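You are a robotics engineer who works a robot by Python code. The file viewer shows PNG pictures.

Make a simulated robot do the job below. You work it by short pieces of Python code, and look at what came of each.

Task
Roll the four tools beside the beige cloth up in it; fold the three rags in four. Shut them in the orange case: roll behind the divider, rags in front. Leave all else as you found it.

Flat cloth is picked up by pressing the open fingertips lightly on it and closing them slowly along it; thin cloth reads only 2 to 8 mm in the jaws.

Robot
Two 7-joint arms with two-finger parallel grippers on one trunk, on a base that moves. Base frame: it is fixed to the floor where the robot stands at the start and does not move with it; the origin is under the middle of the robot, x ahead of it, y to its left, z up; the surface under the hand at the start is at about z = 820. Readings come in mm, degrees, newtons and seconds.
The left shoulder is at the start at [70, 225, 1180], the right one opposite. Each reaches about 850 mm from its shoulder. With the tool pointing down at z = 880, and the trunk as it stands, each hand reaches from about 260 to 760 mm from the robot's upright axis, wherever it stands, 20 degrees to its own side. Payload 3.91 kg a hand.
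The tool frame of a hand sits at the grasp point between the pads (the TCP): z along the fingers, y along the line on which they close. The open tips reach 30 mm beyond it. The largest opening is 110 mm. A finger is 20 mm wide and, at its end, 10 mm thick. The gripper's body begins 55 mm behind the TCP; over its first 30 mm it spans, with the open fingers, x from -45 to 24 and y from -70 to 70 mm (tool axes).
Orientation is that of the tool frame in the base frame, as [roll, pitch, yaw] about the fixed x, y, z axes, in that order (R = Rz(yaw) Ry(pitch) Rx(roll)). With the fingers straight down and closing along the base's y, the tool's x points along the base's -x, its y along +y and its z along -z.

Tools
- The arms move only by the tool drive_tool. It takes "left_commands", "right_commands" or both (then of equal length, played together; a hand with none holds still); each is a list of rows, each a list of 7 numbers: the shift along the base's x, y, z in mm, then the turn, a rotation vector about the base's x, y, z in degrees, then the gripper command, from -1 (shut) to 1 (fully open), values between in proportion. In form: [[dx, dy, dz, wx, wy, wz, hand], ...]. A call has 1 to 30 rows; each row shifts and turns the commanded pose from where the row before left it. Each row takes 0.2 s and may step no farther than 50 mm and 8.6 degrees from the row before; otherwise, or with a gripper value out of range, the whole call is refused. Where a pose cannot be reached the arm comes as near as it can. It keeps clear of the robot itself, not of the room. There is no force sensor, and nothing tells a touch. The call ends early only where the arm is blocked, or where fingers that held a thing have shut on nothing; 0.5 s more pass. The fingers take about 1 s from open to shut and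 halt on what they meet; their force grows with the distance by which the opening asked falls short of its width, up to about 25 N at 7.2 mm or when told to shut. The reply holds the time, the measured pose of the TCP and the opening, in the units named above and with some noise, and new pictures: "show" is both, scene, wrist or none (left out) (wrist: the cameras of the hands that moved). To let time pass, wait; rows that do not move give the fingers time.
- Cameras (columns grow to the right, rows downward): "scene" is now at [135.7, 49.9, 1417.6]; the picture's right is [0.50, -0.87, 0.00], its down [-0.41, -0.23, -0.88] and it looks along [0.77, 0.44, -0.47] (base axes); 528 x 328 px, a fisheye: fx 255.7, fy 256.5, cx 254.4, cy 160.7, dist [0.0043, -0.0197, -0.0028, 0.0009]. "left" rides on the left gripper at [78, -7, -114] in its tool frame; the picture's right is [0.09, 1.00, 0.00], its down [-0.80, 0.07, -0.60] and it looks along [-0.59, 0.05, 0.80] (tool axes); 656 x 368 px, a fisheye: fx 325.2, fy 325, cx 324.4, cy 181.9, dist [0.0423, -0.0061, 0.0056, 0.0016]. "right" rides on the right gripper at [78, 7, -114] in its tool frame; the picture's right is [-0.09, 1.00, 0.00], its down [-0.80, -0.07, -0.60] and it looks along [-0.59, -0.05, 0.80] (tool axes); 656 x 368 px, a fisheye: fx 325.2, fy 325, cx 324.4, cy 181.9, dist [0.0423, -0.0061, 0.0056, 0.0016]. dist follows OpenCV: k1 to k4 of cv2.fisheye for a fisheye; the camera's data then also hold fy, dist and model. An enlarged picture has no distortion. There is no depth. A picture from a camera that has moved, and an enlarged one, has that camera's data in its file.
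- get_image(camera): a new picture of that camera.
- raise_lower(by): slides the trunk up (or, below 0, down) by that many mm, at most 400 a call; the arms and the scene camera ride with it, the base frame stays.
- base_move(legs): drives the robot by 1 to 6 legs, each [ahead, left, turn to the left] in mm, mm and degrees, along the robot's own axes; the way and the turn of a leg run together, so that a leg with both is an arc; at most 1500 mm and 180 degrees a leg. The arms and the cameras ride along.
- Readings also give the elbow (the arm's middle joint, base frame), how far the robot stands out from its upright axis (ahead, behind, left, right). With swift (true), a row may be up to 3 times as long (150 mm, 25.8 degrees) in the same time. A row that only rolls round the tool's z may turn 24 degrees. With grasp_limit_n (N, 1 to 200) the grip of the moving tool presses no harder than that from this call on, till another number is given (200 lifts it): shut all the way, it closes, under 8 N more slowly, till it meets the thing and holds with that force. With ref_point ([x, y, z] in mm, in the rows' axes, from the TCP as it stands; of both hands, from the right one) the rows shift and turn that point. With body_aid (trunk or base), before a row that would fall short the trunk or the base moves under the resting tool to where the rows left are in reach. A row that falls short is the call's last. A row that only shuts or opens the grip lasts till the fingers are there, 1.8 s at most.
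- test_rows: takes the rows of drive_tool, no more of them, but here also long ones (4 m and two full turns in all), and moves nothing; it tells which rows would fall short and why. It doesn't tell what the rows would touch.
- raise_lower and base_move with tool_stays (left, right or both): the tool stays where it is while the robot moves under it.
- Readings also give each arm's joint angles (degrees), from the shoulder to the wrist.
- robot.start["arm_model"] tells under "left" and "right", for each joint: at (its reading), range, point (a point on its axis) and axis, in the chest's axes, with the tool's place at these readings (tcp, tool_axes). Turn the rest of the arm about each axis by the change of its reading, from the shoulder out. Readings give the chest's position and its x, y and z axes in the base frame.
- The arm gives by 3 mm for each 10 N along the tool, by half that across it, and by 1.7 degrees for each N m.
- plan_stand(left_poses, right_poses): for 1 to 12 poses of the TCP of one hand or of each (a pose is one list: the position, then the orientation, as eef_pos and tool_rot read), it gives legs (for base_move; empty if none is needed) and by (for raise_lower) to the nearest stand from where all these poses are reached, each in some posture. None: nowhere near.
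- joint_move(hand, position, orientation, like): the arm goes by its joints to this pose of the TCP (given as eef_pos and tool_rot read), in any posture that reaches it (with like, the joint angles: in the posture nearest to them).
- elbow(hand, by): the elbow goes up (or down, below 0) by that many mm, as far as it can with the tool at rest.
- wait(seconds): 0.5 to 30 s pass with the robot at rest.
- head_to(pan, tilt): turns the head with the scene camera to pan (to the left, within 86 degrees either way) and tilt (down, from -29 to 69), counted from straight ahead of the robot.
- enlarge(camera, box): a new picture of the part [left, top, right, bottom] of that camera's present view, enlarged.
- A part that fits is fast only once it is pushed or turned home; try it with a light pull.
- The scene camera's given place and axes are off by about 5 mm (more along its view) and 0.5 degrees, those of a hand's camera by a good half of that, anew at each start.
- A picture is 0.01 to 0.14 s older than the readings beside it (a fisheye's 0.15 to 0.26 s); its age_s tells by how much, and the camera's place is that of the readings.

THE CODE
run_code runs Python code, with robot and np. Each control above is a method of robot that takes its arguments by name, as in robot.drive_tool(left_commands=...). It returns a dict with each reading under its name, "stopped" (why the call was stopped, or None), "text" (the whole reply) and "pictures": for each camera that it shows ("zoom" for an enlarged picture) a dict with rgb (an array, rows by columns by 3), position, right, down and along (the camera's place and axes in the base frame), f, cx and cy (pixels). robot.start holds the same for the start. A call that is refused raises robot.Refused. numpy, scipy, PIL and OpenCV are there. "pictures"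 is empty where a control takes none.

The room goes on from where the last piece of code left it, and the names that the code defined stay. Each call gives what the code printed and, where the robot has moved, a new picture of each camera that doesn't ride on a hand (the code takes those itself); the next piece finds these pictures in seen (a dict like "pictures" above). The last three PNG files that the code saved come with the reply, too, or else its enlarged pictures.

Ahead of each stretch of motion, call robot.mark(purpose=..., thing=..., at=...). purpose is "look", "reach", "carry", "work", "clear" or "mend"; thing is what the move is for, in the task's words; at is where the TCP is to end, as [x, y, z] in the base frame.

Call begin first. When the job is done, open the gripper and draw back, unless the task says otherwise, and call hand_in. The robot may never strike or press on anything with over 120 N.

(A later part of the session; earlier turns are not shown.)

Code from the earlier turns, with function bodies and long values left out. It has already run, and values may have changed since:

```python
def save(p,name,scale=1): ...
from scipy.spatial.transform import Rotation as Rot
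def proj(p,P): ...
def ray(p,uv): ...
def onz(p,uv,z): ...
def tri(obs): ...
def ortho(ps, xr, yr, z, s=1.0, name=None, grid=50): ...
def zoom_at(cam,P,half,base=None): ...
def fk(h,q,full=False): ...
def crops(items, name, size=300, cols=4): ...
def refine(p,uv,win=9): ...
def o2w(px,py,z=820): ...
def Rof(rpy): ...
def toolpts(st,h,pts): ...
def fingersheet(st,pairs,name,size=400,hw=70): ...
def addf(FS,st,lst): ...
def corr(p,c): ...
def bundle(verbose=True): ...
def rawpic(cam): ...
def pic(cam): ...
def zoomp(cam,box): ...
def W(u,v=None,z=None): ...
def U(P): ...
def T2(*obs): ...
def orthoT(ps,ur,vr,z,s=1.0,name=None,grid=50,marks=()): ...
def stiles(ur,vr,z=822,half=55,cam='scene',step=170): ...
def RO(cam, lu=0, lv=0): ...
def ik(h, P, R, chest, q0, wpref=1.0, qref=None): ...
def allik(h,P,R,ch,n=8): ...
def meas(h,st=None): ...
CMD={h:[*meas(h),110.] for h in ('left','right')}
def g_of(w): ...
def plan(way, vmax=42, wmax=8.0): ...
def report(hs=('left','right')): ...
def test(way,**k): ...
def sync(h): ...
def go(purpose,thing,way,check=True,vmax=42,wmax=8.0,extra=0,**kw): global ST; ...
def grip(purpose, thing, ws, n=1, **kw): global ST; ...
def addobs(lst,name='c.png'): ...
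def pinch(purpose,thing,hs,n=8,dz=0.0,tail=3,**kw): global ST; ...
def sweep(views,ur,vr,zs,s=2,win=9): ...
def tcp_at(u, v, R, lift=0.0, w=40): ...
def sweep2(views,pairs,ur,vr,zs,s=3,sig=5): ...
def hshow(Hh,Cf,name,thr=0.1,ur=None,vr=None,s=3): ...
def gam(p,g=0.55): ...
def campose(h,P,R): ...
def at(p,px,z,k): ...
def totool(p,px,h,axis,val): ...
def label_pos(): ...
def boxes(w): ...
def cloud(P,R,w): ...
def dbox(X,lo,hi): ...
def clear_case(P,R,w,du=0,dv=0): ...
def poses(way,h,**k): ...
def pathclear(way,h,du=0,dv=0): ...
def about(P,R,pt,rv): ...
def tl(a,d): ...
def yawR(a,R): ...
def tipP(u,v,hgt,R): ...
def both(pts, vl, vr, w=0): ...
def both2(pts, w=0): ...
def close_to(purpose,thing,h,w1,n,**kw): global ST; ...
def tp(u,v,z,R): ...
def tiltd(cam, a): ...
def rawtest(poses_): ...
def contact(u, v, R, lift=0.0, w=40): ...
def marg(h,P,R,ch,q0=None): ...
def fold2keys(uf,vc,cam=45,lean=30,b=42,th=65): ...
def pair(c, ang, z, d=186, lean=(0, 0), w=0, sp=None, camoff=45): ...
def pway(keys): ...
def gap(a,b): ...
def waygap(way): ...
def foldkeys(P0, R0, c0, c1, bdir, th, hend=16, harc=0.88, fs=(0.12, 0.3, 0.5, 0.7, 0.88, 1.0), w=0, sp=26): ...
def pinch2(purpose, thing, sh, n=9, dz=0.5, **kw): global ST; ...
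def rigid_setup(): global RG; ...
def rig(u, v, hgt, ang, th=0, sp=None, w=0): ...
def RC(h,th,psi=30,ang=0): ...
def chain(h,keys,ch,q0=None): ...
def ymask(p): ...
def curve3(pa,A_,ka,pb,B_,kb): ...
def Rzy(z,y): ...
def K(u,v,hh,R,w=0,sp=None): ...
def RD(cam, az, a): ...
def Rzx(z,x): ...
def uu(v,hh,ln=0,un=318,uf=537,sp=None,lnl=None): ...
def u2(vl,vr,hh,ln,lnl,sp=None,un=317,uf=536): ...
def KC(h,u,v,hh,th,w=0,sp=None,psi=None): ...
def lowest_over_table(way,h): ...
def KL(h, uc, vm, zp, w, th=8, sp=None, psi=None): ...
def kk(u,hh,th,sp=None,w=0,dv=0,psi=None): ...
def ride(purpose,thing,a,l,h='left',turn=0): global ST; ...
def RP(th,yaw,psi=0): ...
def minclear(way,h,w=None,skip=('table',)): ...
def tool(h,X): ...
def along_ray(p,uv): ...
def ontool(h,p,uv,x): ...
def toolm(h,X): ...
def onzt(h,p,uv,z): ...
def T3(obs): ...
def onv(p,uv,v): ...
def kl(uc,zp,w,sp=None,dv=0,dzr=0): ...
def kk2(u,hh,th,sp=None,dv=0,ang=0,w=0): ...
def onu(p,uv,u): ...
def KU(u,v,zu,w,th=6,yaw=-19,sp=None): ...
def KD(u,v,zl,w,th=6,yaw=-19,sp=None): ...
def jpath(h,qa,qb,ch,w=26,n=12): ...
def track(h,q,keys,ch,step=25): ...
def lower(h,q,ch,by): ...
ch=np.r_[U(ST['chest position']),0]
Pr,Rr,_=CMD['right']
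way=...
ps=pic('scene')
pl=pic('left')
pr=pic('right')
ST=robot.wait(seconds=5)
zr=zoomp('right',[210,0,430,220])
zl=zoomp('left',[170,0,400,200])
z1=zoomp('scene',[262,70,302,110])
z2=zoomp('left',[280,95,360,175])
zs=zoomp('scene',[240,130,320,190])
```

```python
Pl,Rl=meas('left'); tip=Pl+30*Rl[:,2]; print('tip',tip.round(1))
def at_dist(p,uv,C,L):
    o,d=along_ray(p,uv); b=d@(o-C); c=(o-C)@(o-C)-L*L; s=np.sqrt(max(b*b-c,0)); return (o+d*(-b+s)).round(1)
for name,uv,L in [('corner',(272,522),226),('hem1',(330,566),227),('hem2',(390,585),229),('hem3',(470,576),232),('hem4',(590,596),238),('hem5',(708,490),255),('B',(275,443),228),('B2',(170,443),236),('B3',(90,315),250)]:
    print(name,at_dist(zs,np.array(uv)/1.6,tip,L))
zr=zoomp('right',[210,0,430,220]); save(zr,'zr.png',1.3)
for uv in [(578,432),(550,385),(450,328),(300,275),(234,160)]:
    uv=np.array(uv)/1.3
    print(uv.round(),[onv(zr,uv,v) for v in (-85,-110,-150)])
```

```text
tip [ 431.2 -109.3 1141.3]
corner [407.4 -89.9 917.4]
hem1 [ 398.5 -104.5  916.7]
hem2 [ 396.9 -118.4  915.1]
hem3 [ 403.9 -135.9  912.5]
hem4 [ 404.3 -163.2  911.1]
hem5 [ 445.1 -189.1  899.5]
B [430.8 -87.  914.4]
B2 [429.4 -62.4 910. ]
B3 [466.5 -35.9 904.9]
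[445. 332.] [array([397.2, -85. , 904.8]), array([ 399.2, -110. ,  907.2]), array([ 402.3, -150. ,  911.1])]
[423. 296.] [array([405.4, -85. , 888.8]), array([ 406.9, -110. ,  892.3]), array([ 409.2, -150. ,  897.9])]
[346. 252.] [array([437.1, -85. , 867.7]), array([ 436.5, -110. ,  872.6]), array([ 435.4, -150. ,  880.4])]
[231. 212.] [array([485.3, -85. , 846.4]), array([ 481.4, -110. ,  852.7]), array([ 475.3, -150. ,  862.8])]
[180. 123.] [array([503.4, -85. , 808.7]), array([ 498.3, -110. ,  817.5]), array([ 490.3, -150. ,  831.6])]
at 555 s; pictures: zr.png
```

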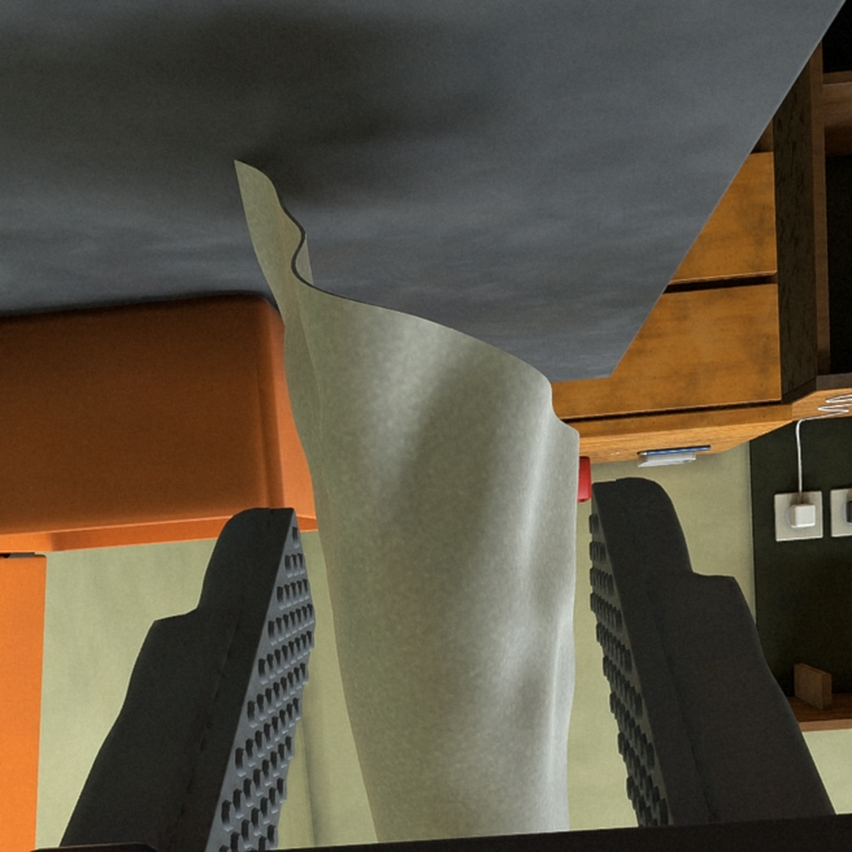

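```python
def RB(az,pitch,roll=0):
    # fingers toward azimuth az, pitched down; camera beneath
    a,p=np.radians([az,pitch]); z=np.array([np.cos(a)*np.cos(p),np.sin(a)*np.cos(p),-np.sin(p)]); x=np.array([-np.cos(a)*np.sin(p),-np.sin(a)*np.sin(p),-np.cos(p)])
    R=np.array([x,np.cross(z,x),z]).T
    return R@Rot.from_rotvec([0,0,np.radians(roll)]).as_matrix()
qL=np.array(ST['left_joint angles'],float); qR=np.array(ST['right_joint angles'],float)
way={'left':[K(445,-110,323,RP(74,-88),0),K(462,-110,324,RP(74,-50),0),K(475,-110,324,RP(74,-11),0)],
     'right':[K(420,-285,125,RB(76,26),36),K(405,-245,128,RB(58,21),32),K(418,-176,126,RB(40,16),30)]}
test(way); waygap(way); print(lowest_over_table(way,'right'))
for h,q in (('left',qL),('right',qR)):
    q,o=track(h,q,way[h],ch)
    for x in o: print(h,x)
```

```text
15 rows: every row is in reach
hand gap 197.4
69.5
left (0, 1, [120, 27, -96, 91, -81, 33, -18], [268.0, 202.0, 1375.0])
left (0, 2, [119, 26, -93, 95, -82, 22, 23], [271.0, 200.0, 1372.0])
left (0, 0, [124, 19, -98, 93, -84, 19, 63], [269.0, 164.0, 1398.0])
right (0, 33, [69, 78, -95, 111, -20, 32, 54], [106.0, -654.0, 1203.0])
right (0, 19, [60, 81, -99, 125, 3, 8, 59], [86.0, -658.0, 1198.0])
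right (0, 15, [49, 63, -101, 128, 29, -22, 50], [142.0, -623.0, 1131.0])
at 555 s; pictures: scene
```

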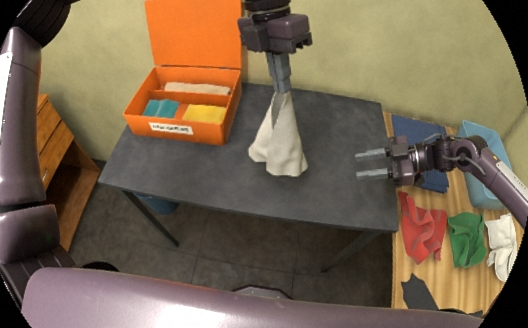

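```python
go('reach','white rag',way,extra=2,wmax=7)
ST=robot.wait(seconds=3)
zs=zoom_at('scene',W(460,-130,940),50); save(zs,'zs.png',1.6)
zr=zoomp('right',[210,0,430,220]); save(zr,'zr.png',1.3)
```

```text
17 rows: every row is in reach
left: at [ 468.  -108.5 1176. ] err [ 1.2 -0.1  1.8] roterr [ 0.2 -0.4 -0.6] width 1.5 q [136, 17, -112, 96, -71, 28, 68] elbow [ 237.  156. 1442.]
right: at [ 395.  -193.8  957.4] err [-0.9  0.7  1.7] roterr [ 0.3 -0.  -0.2] width 31.9 q [47, 63, -99, 129, 29, -22, 48] elbow [ 139. -623. 1130.]
t 558.9 chest z 1235.9 stopped: None
at 562 s; pictures: scene, zs.png, zr.png
```

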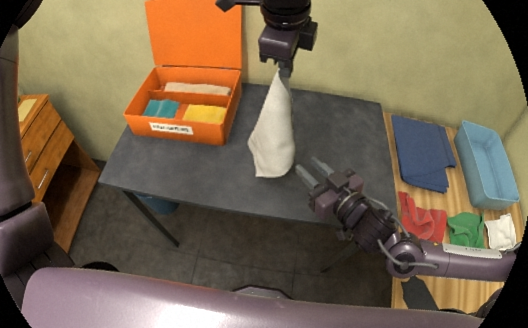

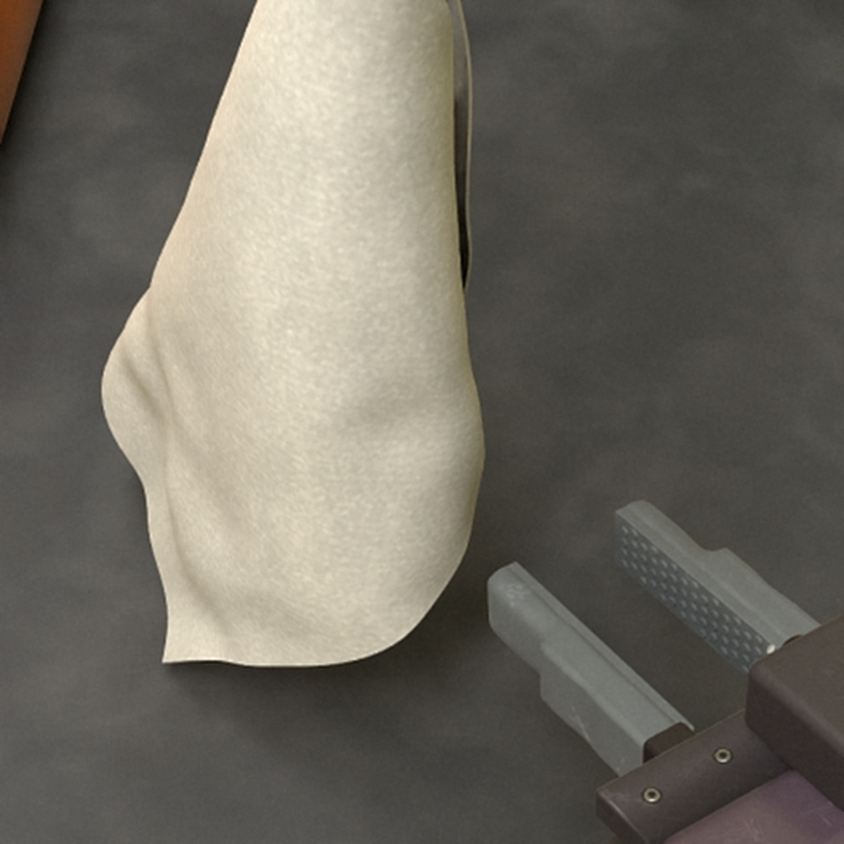

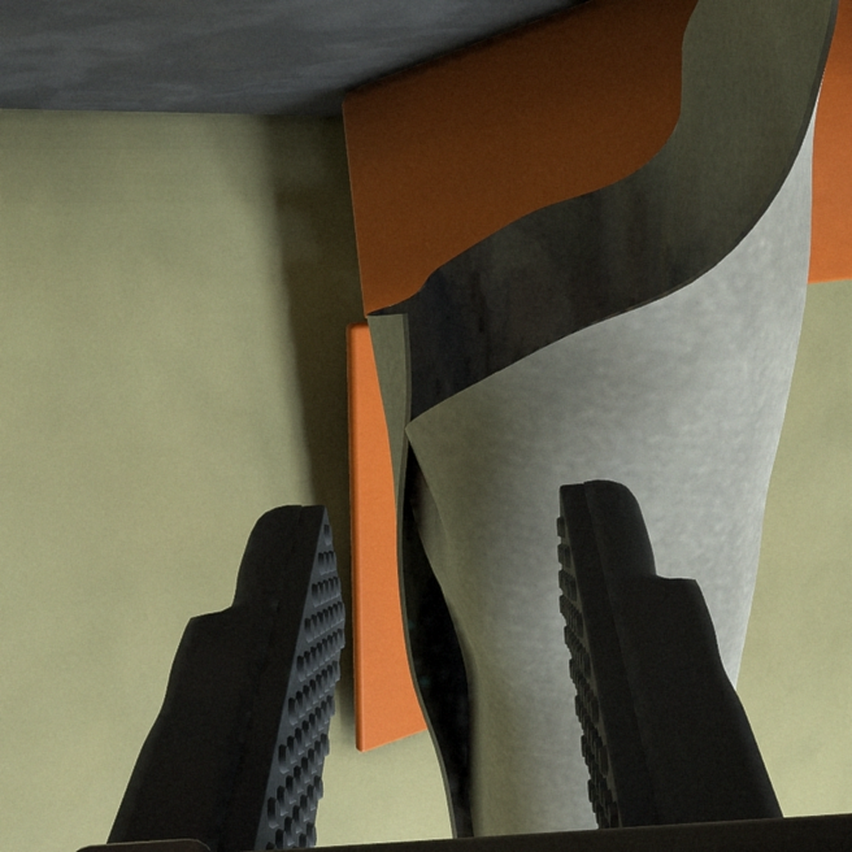

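```python
Pl,Rl=meas('left'); tip=Pl+30*Rl[:,2]; print('tip',tip.round(1))
def at_dist2(p,uv,C,L):
    o,d=along_ray(p,uv); b=d@(o-C); c=(o-C)@(o-C)-L*L; s=np.sqrt(max(b*b-c,0)); return (o+d*(-b-s)).round(1),(o+d*(-b+s)).round(1), round(float(np.linalg.norm(o-C-d*b)),1)
for name,uv in [('Acorner',(405,315)),('Bcorner',(408,428)),('Ahem',(368,315)),('Bhem',(560,340)),('Bhem2',(700,275))]:
    o,d=along_ray(zr,np.array(uv)/1.3)
    print(name,[((o+d*s).round().tolist(),round(float(np.linalg.norm(o+d*s-tip)))) for s in (190,210,230,250,270)])
print(curve3(zr,np.array([(408,428),(480,380),(560,340),(700,275),(790,165),(830,20)])/1.3,0,zs,np.array([(484,455),(468,550),(400,645),(320,666),(165,660)])/1.6,0) if False else '')
pl=pic('left'); save(pl,'l.png',1.5); pr=pic('right'); save(pr,'r.png',1.5)
```

```text
tip [ 476.1 -110.  1147.2]
Acorner [([443.0, -160.0, 915.0], 240), ([459.0, -148.0, 915.0], 236), ([476.0, -136.0, 915.0], 234), ([492.0, -124.0, 915.0], 233), ([508.0, -113.0, 915.0], 234)]
Bcorner [([443.0, -161.0, 932.0], 223), ([459.0, -150.0, 934.0], 217), ([476.0, -138.0, 936.0], 213), ([492.0, -126.0, 938.0], 210), ([508.0, -115.0, 940.0], 210)]
Ahem [([447.0, -165.0, 914.0], 241), ([463.0, -153.0, 914.0], 238), ([480.0, -142.0, 914.0], 235), ([496.0, -131.0, 914.0], 235), ([513.0, -120.0, 914.0], 236)]
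Bhem [([427.0, -141.0, 921.0], 234), ([442.0, -127.0, 921.0], 229), ([456.0, -113.0, 922.0], 226), ([471.0, -100.0, 923.0], 225), ([485.0, -86.0, 923.0], 225)]
Bhem2 [([411.0, -126.0, 913.0], 244), ([424.0, -110.0, 913.0], 240), ([437.0, -95.0, 912.0], 239), ([449.0, -79.0, 912.0], 238), ([462.0, -64.0, 912.0], 240)]

at 562 s; pictures: l.png, r.png
```

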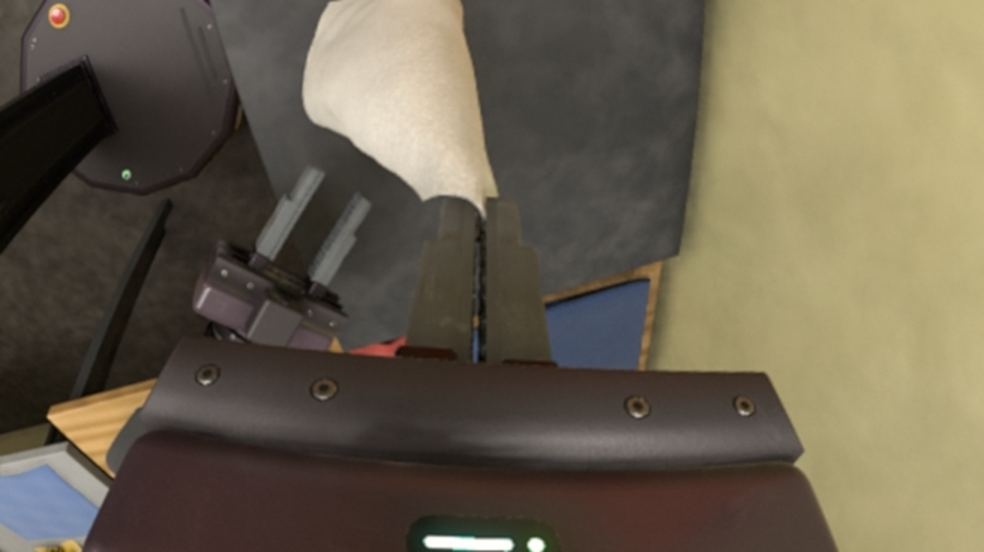

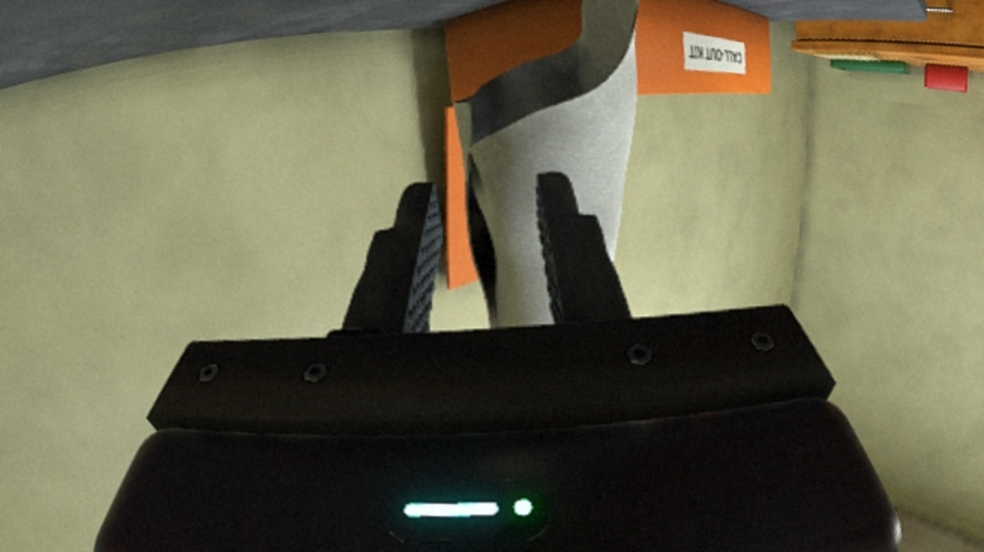

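```python
z2=zoom_at('scene',W(476,-130,990),26); save(z2,'z2.png',1.6)
print('A edge'); curve3(zs,[(458,10),(469,70),(470,160),(469,240),(466,288)],1.6,zr,[(406,315),(408,400),(402,480),(400,580),(409,660),(432,740),(456,835)],1.3)
print('B hem'); curve3(zs,[(483,470),(468,550),(440,600),(400,645),(320,666),(230,661),(165,660)],1.6,zr,[(408,428),(480,380),(560,340),(700,275),(790,165),(830,20)],1.3)
```

```text
A edge
(458, 10) [456. 835.] [ 511. -119. 1052.] 7.8
(469, 70) [456. 835.] [ 499. -125. 1044.] 5.9
(470, 160) [456. 835.] [ 481. -133. 1033.] 1.3
(469, 240) [432. 740.] [ 479. -137. 1006.] 0.0
(466, 288) [407. 640.] [ 483. -139.  982.] 0.0
B hem
(483, 470) [408. 428.] [ 456. -152.  934.] 0.1
(468, 550) [493. 373.] [ 433. -151.  925.] 0.0
(440, 600) [583. 329.] [ 418. -145.  919.] 0.0
(400, 645) [694. 278.] [ 404. -135.  913.] 0.0
(320, 666) [795. 147.] [ 403. -113.  896.] 0.1
(230, 661) [830.  20.] [415. -85. 874.] 1.6
(165, 660) [830.  20.] [421. -67. 868.] 7.3
at 562 s; pictures: z2.png
```

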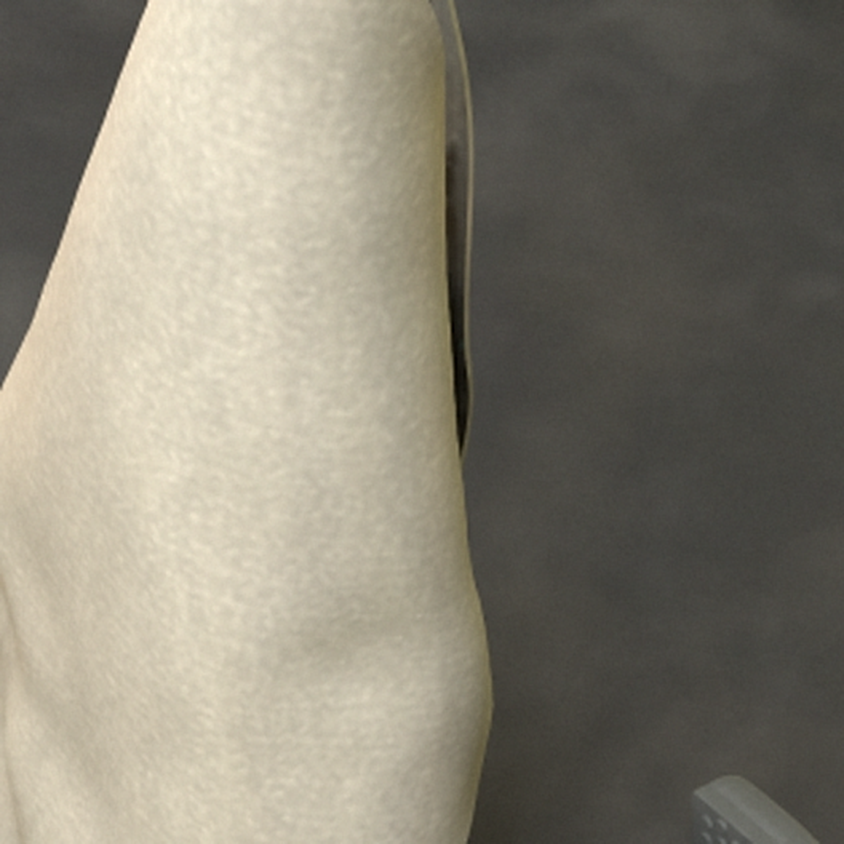

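```python
way={'left':[K(475,-110,324,RP(74,-35),0),K(475,-110,324,RP(74,-59),0),K(475,-110,324,RP(74,-83),0)],
     'right':[K(420,-180,131,RB(57,17),30),K(425,-176,137,RB(75,19),30),K(430,-160,142,RB(92,20),30)]}
go('reach','white rag',way,extra=2,wmax=5.5)
ST=robot.wait(seconds=2.5)
zs=zoom_at('scene',W(440,-115,950),42); save(zs,'zs.png',1.6)
zr=zoomp('right',[210,0,430,220]); save(zr,'zr.png',1.3)
```

```text
14 rows: every row is in reach
left: at [ 475.  -101.9 1176.3] err [ 1.  -0.1  2.1] roterr [-0.2  0.2 -0.3] width 1.5 q [138, 20, -123, 91, -54, 48, -4] elbow [ 227.  175. 1443.]
right: at [ 430.9 -187.7  975.1] err [-0.1  0.5  1.4] roterr [ 0.4  0.1 -0.5] width 31.9 q [73, 57, -96, 102, -19, 37, 55] elbow [ 203. -603. 1180.]
t 565.9 chest z 1235.5 stopped: None
at 569 s; pictures: scene, zs.png, zr.png
```

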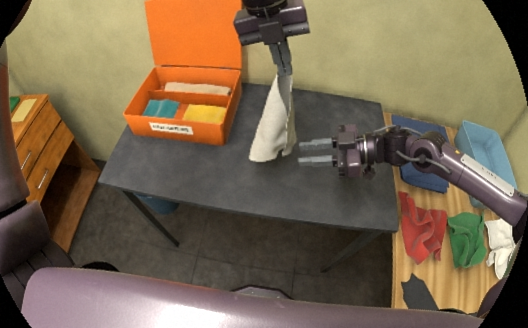

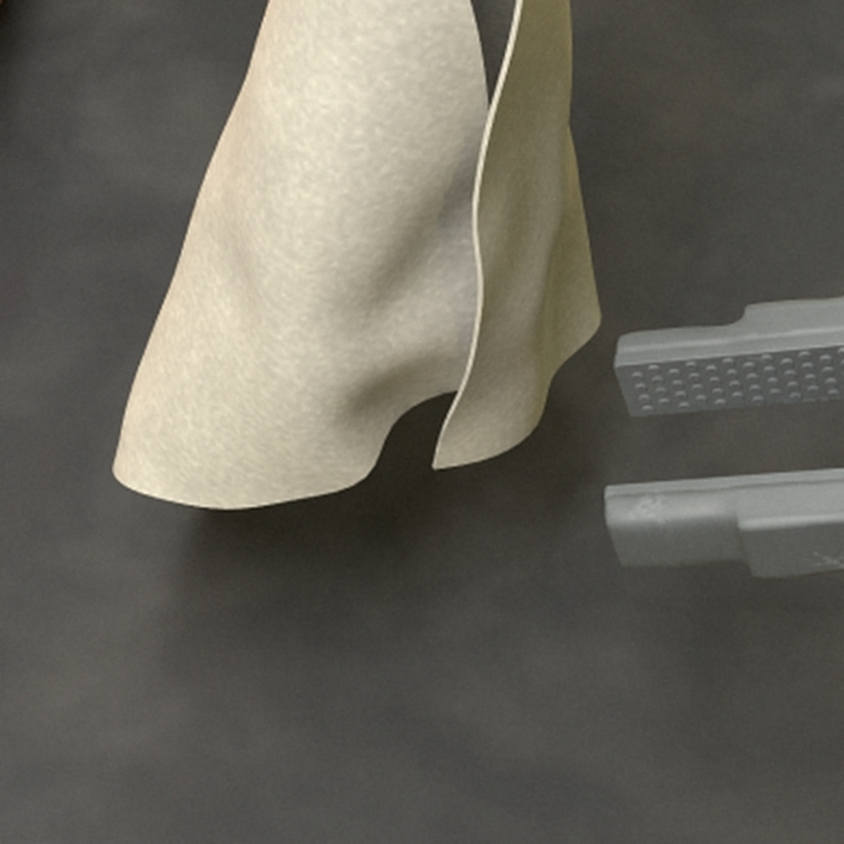

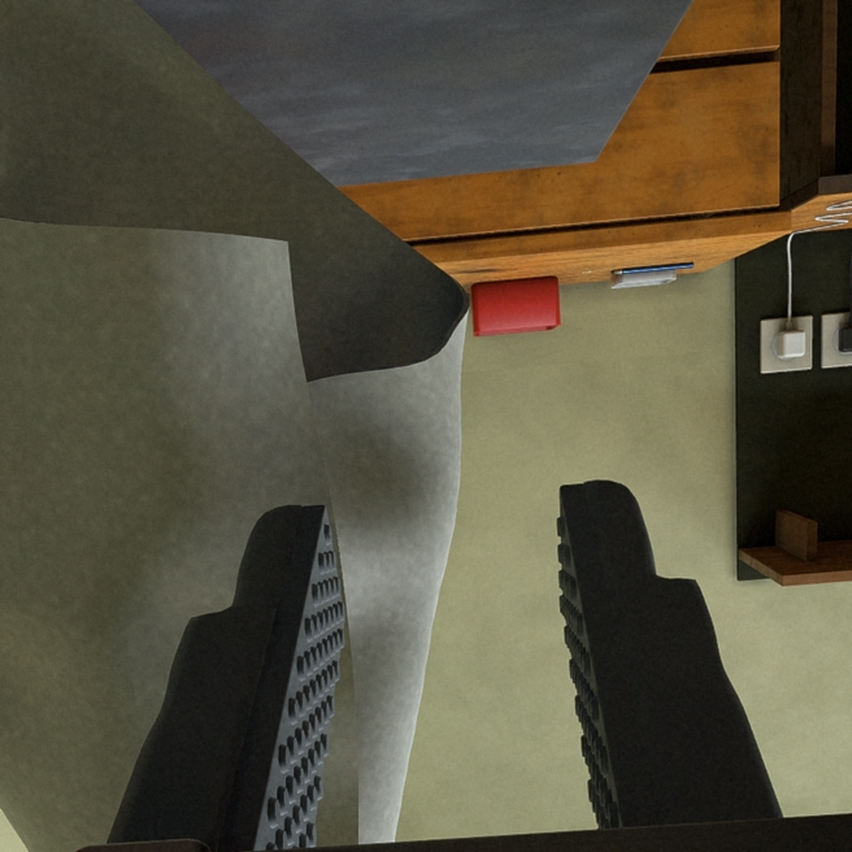

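```python
print('A corner',T3([(zs,np.array((433,468))/1.6),(zr,np.array((288,241))/1.3)]))
zr2=zoomp('right',[130,0,350,220]); save(zr2,'zr2.png',1.3)
print('A edge'); curve3(zs,[(445,425),(465,378),(480,300),(475,220),(488,120),(515,30)],1.6,zr,[(288,241),(296,320),(308,382),(330,490),(350,650),(358,800)],1.3)
print('A hem'); curve3(zs,[(460,466),(490,458),(520,443)],1.6,zr,[(288,241),(200,231),(100,225),(0,218)],1.3)
print('B hem'); curve3(zs,[(452,392),(425,398),(395,420),(378,462),(350,487),(290,502),(220,509),(115,470)],1.6,zr,[(308,382),(380,371),(430,360),(455,335),(467,300),(455,280),(400,236),(300,150)],1.3)
pl=pic('left'); save(pl,'l.png',1.5)
```

```text
A corner (array([ 453.7, -119.3,  913.9]), [0.3, 0.3])
A edge
(445, 425) [305. 366.] [ 453. -121.  934.] 0.0
(465, 378) [331. 497.] [ 451. -124.  957.] 0.2
(480, 300) [351. 662.] [ 450. -125.  987.] 0.1
(475, 220) [357. 781.] [ 452. -121. 1012.] 0.2
(488, 120) [358. 800.] [ 459. -118. 1023.] 9.1
(515, 30) [358. 800.] [ 466. -117. 1032.] 18.8
A hem
(460, 466) [270. 239.] [ 456. -126.  914.] 0.1
(490, 458) [237. 235.] [ 460. -133.  914.] 0.0
(520, 443) [188. 230.] [ 466. -140.  914.] 0.0
B hem
(452, 392) [308. 382.] [ 455. -121.  939.] 3.5
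(425, 398) [308. 382.] [ 455. -115.  938.] 2.0
(395, 420) [326. 379.] [ 451. -109.  936.] 0.0
(378, 462) [392. 368.] [ 438. -106.  936.] 0.1
(350, 487) [433. 357.] [ 431. -100.  934.] 0.0
(290, 502) [453. 337.] [427. -87. 930.] 0.0
(220, 509) [396. 232.] [437. -68. 908.] 0.0
(115, 470) [445. 345.] [429. -43. 930.] 0.0
at 569 s; pictures: zr2.png, l.png
```

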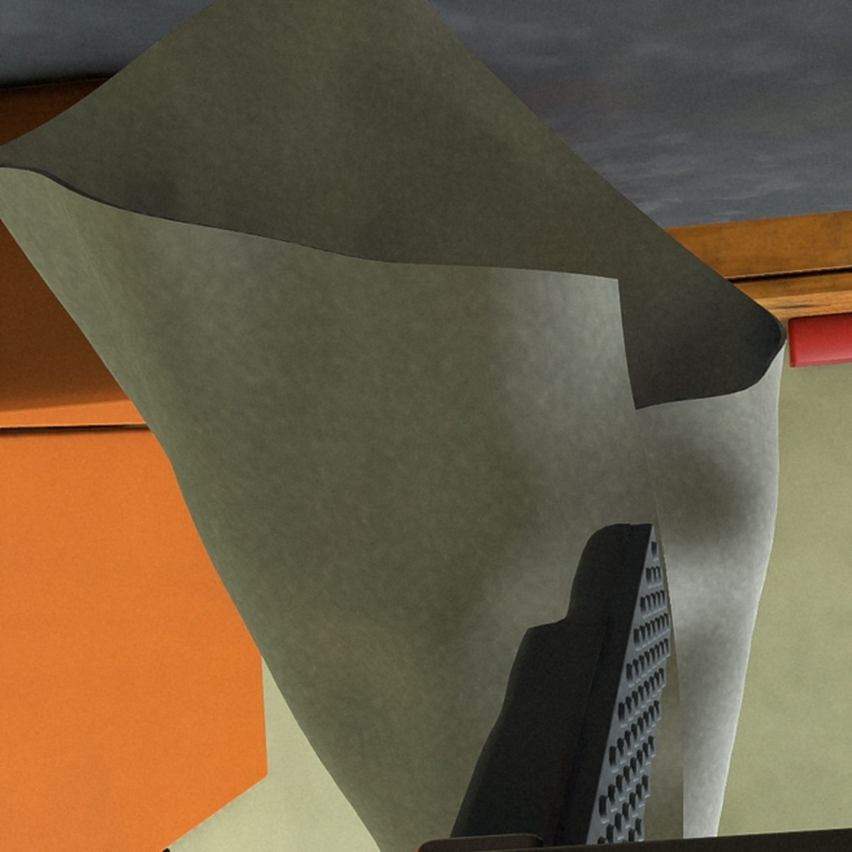

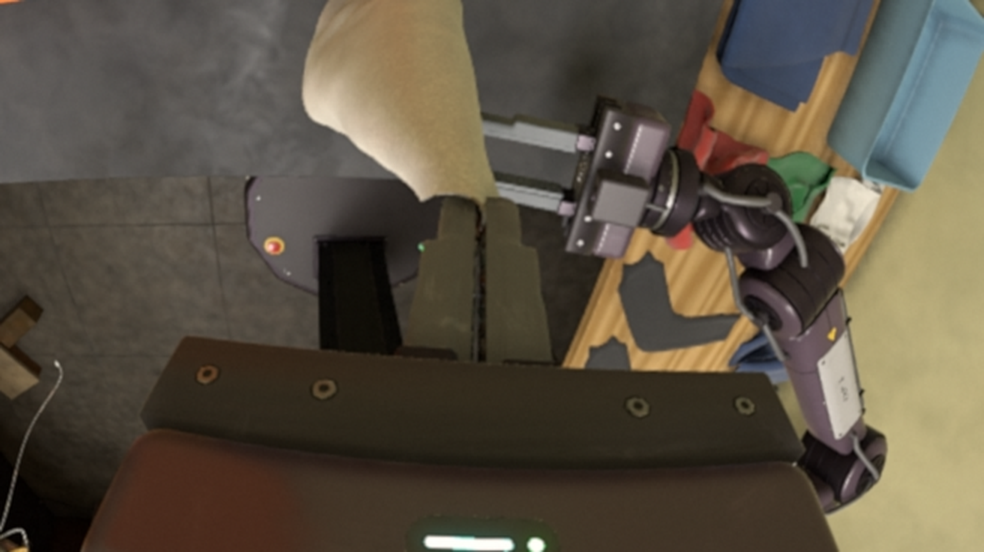

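```python
way={'left':[K(475,-110,342,RP(74,-61),0),K(475,-110,358,RP(74,-39),0),K(475,-110,368,RP(72,-17),0)],
     'right':[K(430,-176,143,RB(76,14),30),K(431,-180,146,RB(60,8),30),K(434,-176,149,RB(45,4),30)]}
print(lowest_over_table(way,'right'))
go('mend','white rag',way,extra=2,wmax=5.5)
ST=robot.wait(seconds=2.5)
zs=zoom_at('scene',W(460,-135,985),42); save(zs,'zs.png',1.6)
zr=zoomp('right',[210,0,430,220]); save(zr,'zr.png',1.3)
```

```text
62.0
13 rows: every row is in reach
left: at [ 467.3 -106.9 1219.6] err [1.2 0.4 1.7] roterr [ 0.1 -0.3 -0.4] width 1.5 q [141, 18, -112, 95, -71, 32, 60] elbow [ 218.  162. 1457.]
right: at [ 413.1 -196.7  973.8] err [0.2 0.5 1.3] roterr [ 0.5 -0.1 -0. ] width 31.9 q [44, 63, -97, 122, 34, -4, 49] elbow [ 136. -621. 1123.]
t 572.3 chest z 1235.4 stopped: None
at 576 s; pictures: scene, zs.png, zr.png
```

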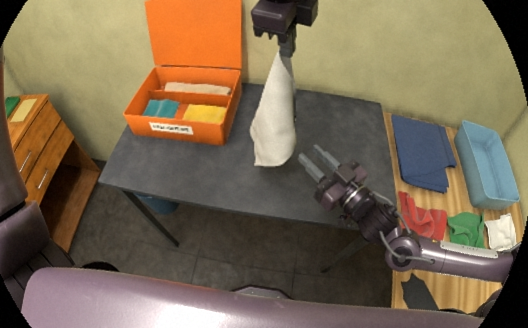

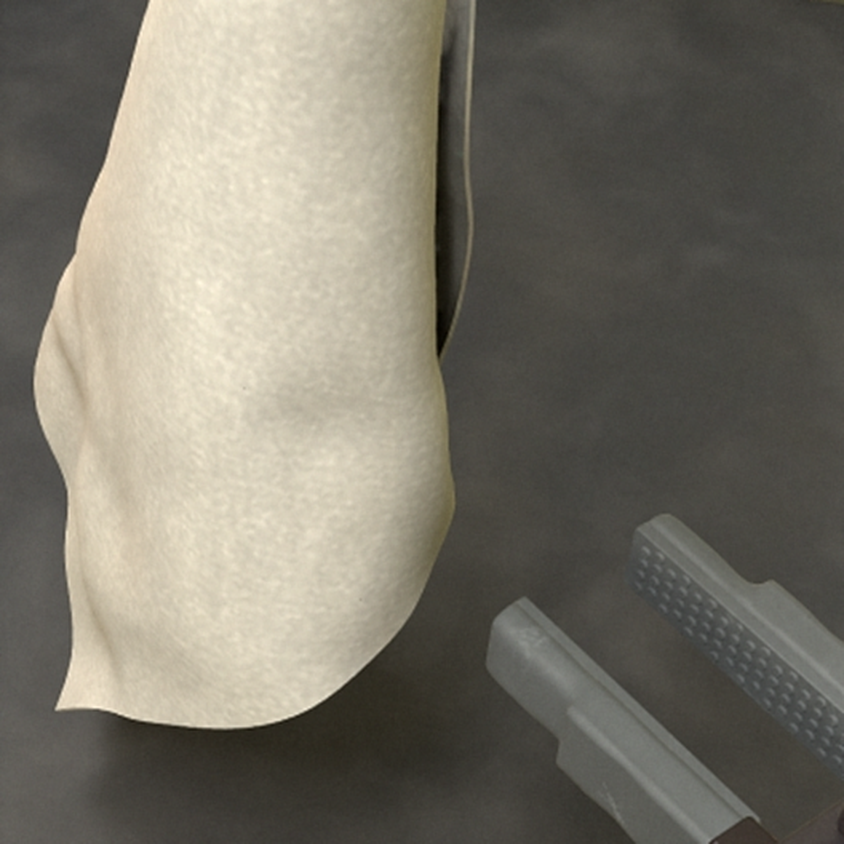

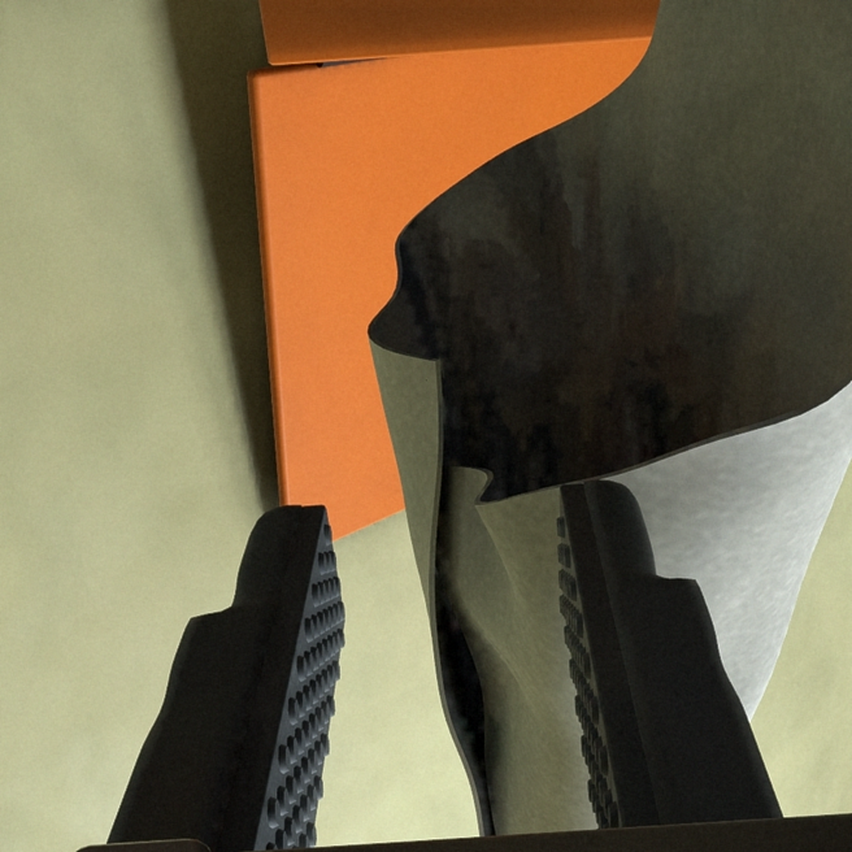

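```python
print('A edge'); curve3(zs,[(470,200),(468,270),(456,320),(442,358)],1.6,zr,[(438,360),(441,460),(436,560),(434,620),(445,700),(470,780),(484,830)],1.3)
print('B hem'); curve3(zs,[(453,505),(440,555),(415,605),(370,665),(310,712)],1.6,zr,[(478,503),(560,487),(640,466),(740,433),(810,410),(850,382)],1.3)
for name,uv in [('Acorner',(438,360)),('Ahem',(400,351)),('Ahem2',(369,333)),('Bend',(445,467)),('Bs',(490,477))]:
    o,d=along_ray(zr,np.array(uv)/1.3)
    print(name,[((o+d*s).round(1).tolist()) for s in (190,200,210,220,230,240)])
print(meas('left')[0]+30*meas('left')[1][:,2])
```

```text
A edge
(470, 200) [468. 773.] [ 475. -139. 1050.] 0.0
(468, 270) [443. 683.] [ 478. -141. 1026.] 0.1
(456, 320) [434. 610.] [ 479. -141. 1008.] 0.1
(442, 358) [436. 552.] [ 478. -139.  996.] 0.1
B hem
(453, 505) [502. 498.] [ 451. -147.  976.] 0.1
(440, 555) [557. 488.] [ 439. -145.  971.] 0.1
(415, 605) [633. 468.] [ 427. -141.  967.] 0.1
(370, 665) [743. 432.] [ 413. -133.  961.] 0.0
(310, 712) [850. 382.] [ 402. -121.  955.] 0.5
Acorner [[459.4, -150.5, 951.8], [466.5, -143.9, 954.4], [473.6, -137.4, 956.9], [480.7, -130.8, 959.5], [487.8, -124.2, 962.0], [494.9, -117.7, 964.6]]
Ahem [[463.9, -154.7, 949.9], [471.2, -148.3, 952.3], [478.5, -142.0, 954.8], [485.8, -135.6, 957.2], [493.2, -129.3, 959.7], [500.5, -122.9, 962.1]]
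Ahem2 [[467.5, -157.7, 946.6], [475.0, -151.6, 948.9], [482.5, -145.4, 951.2], [490.0, -139.2, 953.5], [497.5, -133.0, 955.8], [505.1, -126.8, 958.0]]
Bend [[456.0, -154.4, 968.3], [462.9, -148.0, 971.7], [469.9, -141.7, 975.1], [476.8, -135.3, 978.5], [483.7, -128.9, 981.9], [490.6, -122.6, 985.4]]
Bs [[450.3, -149.6, 970.4], [456.9, -143.0, 974.0], [463.5, -136.4, 977.5], [470.2, -129.8, 981.0], [476.8, -123.2, 984.6], [483.4, -116.5, 988.1]]
[ 476.41881263 -109.55264798 1191.00101208]
at 576 s; pictures: none, as the robot has not moved
```

```python
R_=RB(55,0)
way={'right':[K(464,-166,142.5,R_,32,14),K(492.6,-125.3,142.5,R_,32,10)]}
print(lowest_over_table(way,'right'))
go('reach','white rag',way,extra=2)
zs=zoom_at('scene',W(470,-135,975),30); save(zs,'zs.png',1.4)
zr=zoomp('right',[230,40,410,220]); save(zr,'zr.png',1.3)
```

```text
46.5
8 rows: every row is in reach
right: at [ 475.8 -149.1  965.8] err [0.4 0.8 1.9] roterr [ 0.4  0.  -0.1] width 31.9 q [50, 50, -94, 105, 26, 7, 57] elbow [ 188. -581. 1102.]
t 577.7 chest z 1235.6 stopped: None
at 579 s; pictures: scene, zs.png, zr.png
```

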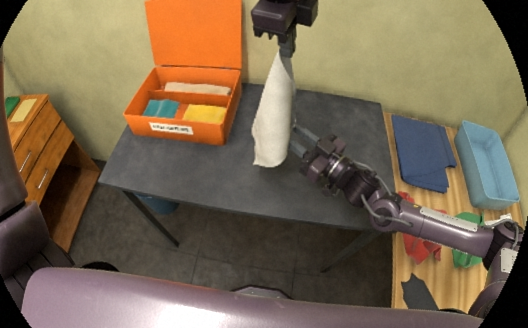

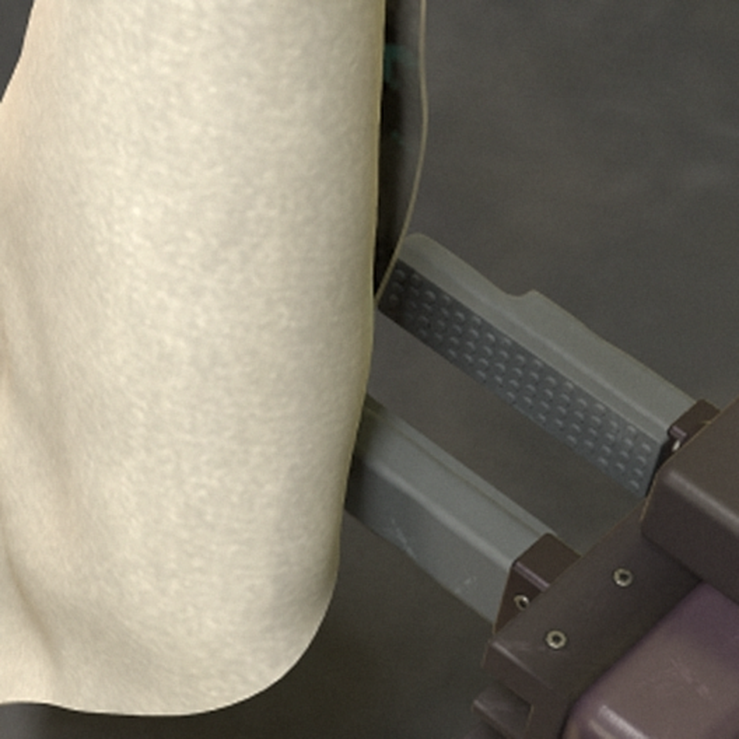

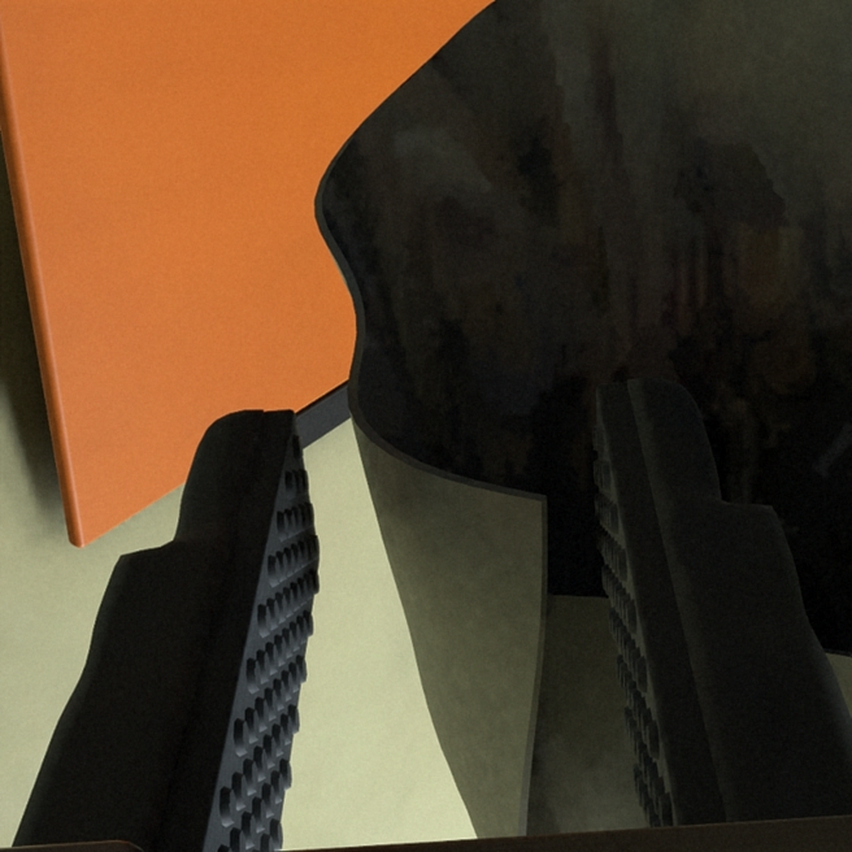

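```python
def onxt(h,p,uv,x):
    o,d=along_ray(p,uv); P,R=meas(h); o=R.T@(o-P); d=R.T@d; return (o+d*(x-o[0])/d[0]).round(1)
for name,uv in [('corner',(545,496)),('hem',(440,472)),('hem2',(355,415)),('B',(570,596))]:
    print(name,[onxt('right',zr,np.array(uv)/1.3,x) for x in (12,8,4,-10)])
print('A edge'); curve3(zs,[(420,180),(403,245),(390,278),(377,303)],1.4,zr,[(545,496),(546,590),(538,700),(526,835)],1.3)
```

```text
corner [array([12. ,  9.7,  4.2]), array([ 8. ,  9.9, 11.4]), array([ 4. , 10. , 18.5]), array([-10. ,  10.6,  43.7])]
hem [array([12. , -0.3, 10.6]), array([ 8. , -0.8, 18.2]), array([ 4. , -1.2, 25.7]), array([-10. ,  -2.7,  52.2])]
hem2 [array([12. , -9.6, 25. ]), array([  8. , -10.6,  33.4]), array([  4. , -11.6,  41.9]), array([-10. , -15.1,  71.4])]
B [array([ 12. ,  10.9, -13.3]), array([ 8. , 11.2, -7.2]), array([ 4. , 11.4, -1.1]), array([-10. ,  12.3,  20.3])]
A edge
(420, 180) [526. 835.] [ 486. -134. 1015.] 6.1
(403, 245) [526. 835.] [ 480. -136. 1006.] 1.5
(390, 278) [528. 807.] [ 478. -136.  999.] 0.1
(377, 303) [534. 745.] [ 478. -134.  991.] 0.0
at 579 s; pictures: none, as the robot has not moved
```

```python
P_,R_,_=CMD['right']
go('reach','white rag',{'right':[(P_+4*R_[:,2]+[0,0,1],R_,16,3),(P_+4*R_[:,2]+[0,0,1],R_,3,3)]})
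grip('reach','white rag',{'right':0})
zs=zoom_at('scene',W(470,-135,975),30); save(zs,'zs.png',1.4)
zr=zoomp('right',[230,40,410,220]); save(zr,'zr.png',1.3)
```

```text
2 rows: every row is in reach
right: at [ 477.3 -145.5  966.9] err [-0.4  1.1  2. ] roterr [ 0.1  0.2 -0.1] width 2.3 q [50, 50, -94, 105, 25, 6, 58] elbow [ 190. -579. 1102.]
t 581.2 chest z 1235.5 stopped: None
right: at [ 477.5 -146.2  966.2] err [-0.2  0.4  1.3] roterr [ 0.3 -0.3 -0.2] width 1.9 q [50, 50, -94, 105, 26, 7, 57] elbow [ 190. -579. 1101.]
t 582.0 chest z 1235.6 stopped: None
at 583 s; pictures: scene, zs.png, zr.png
```

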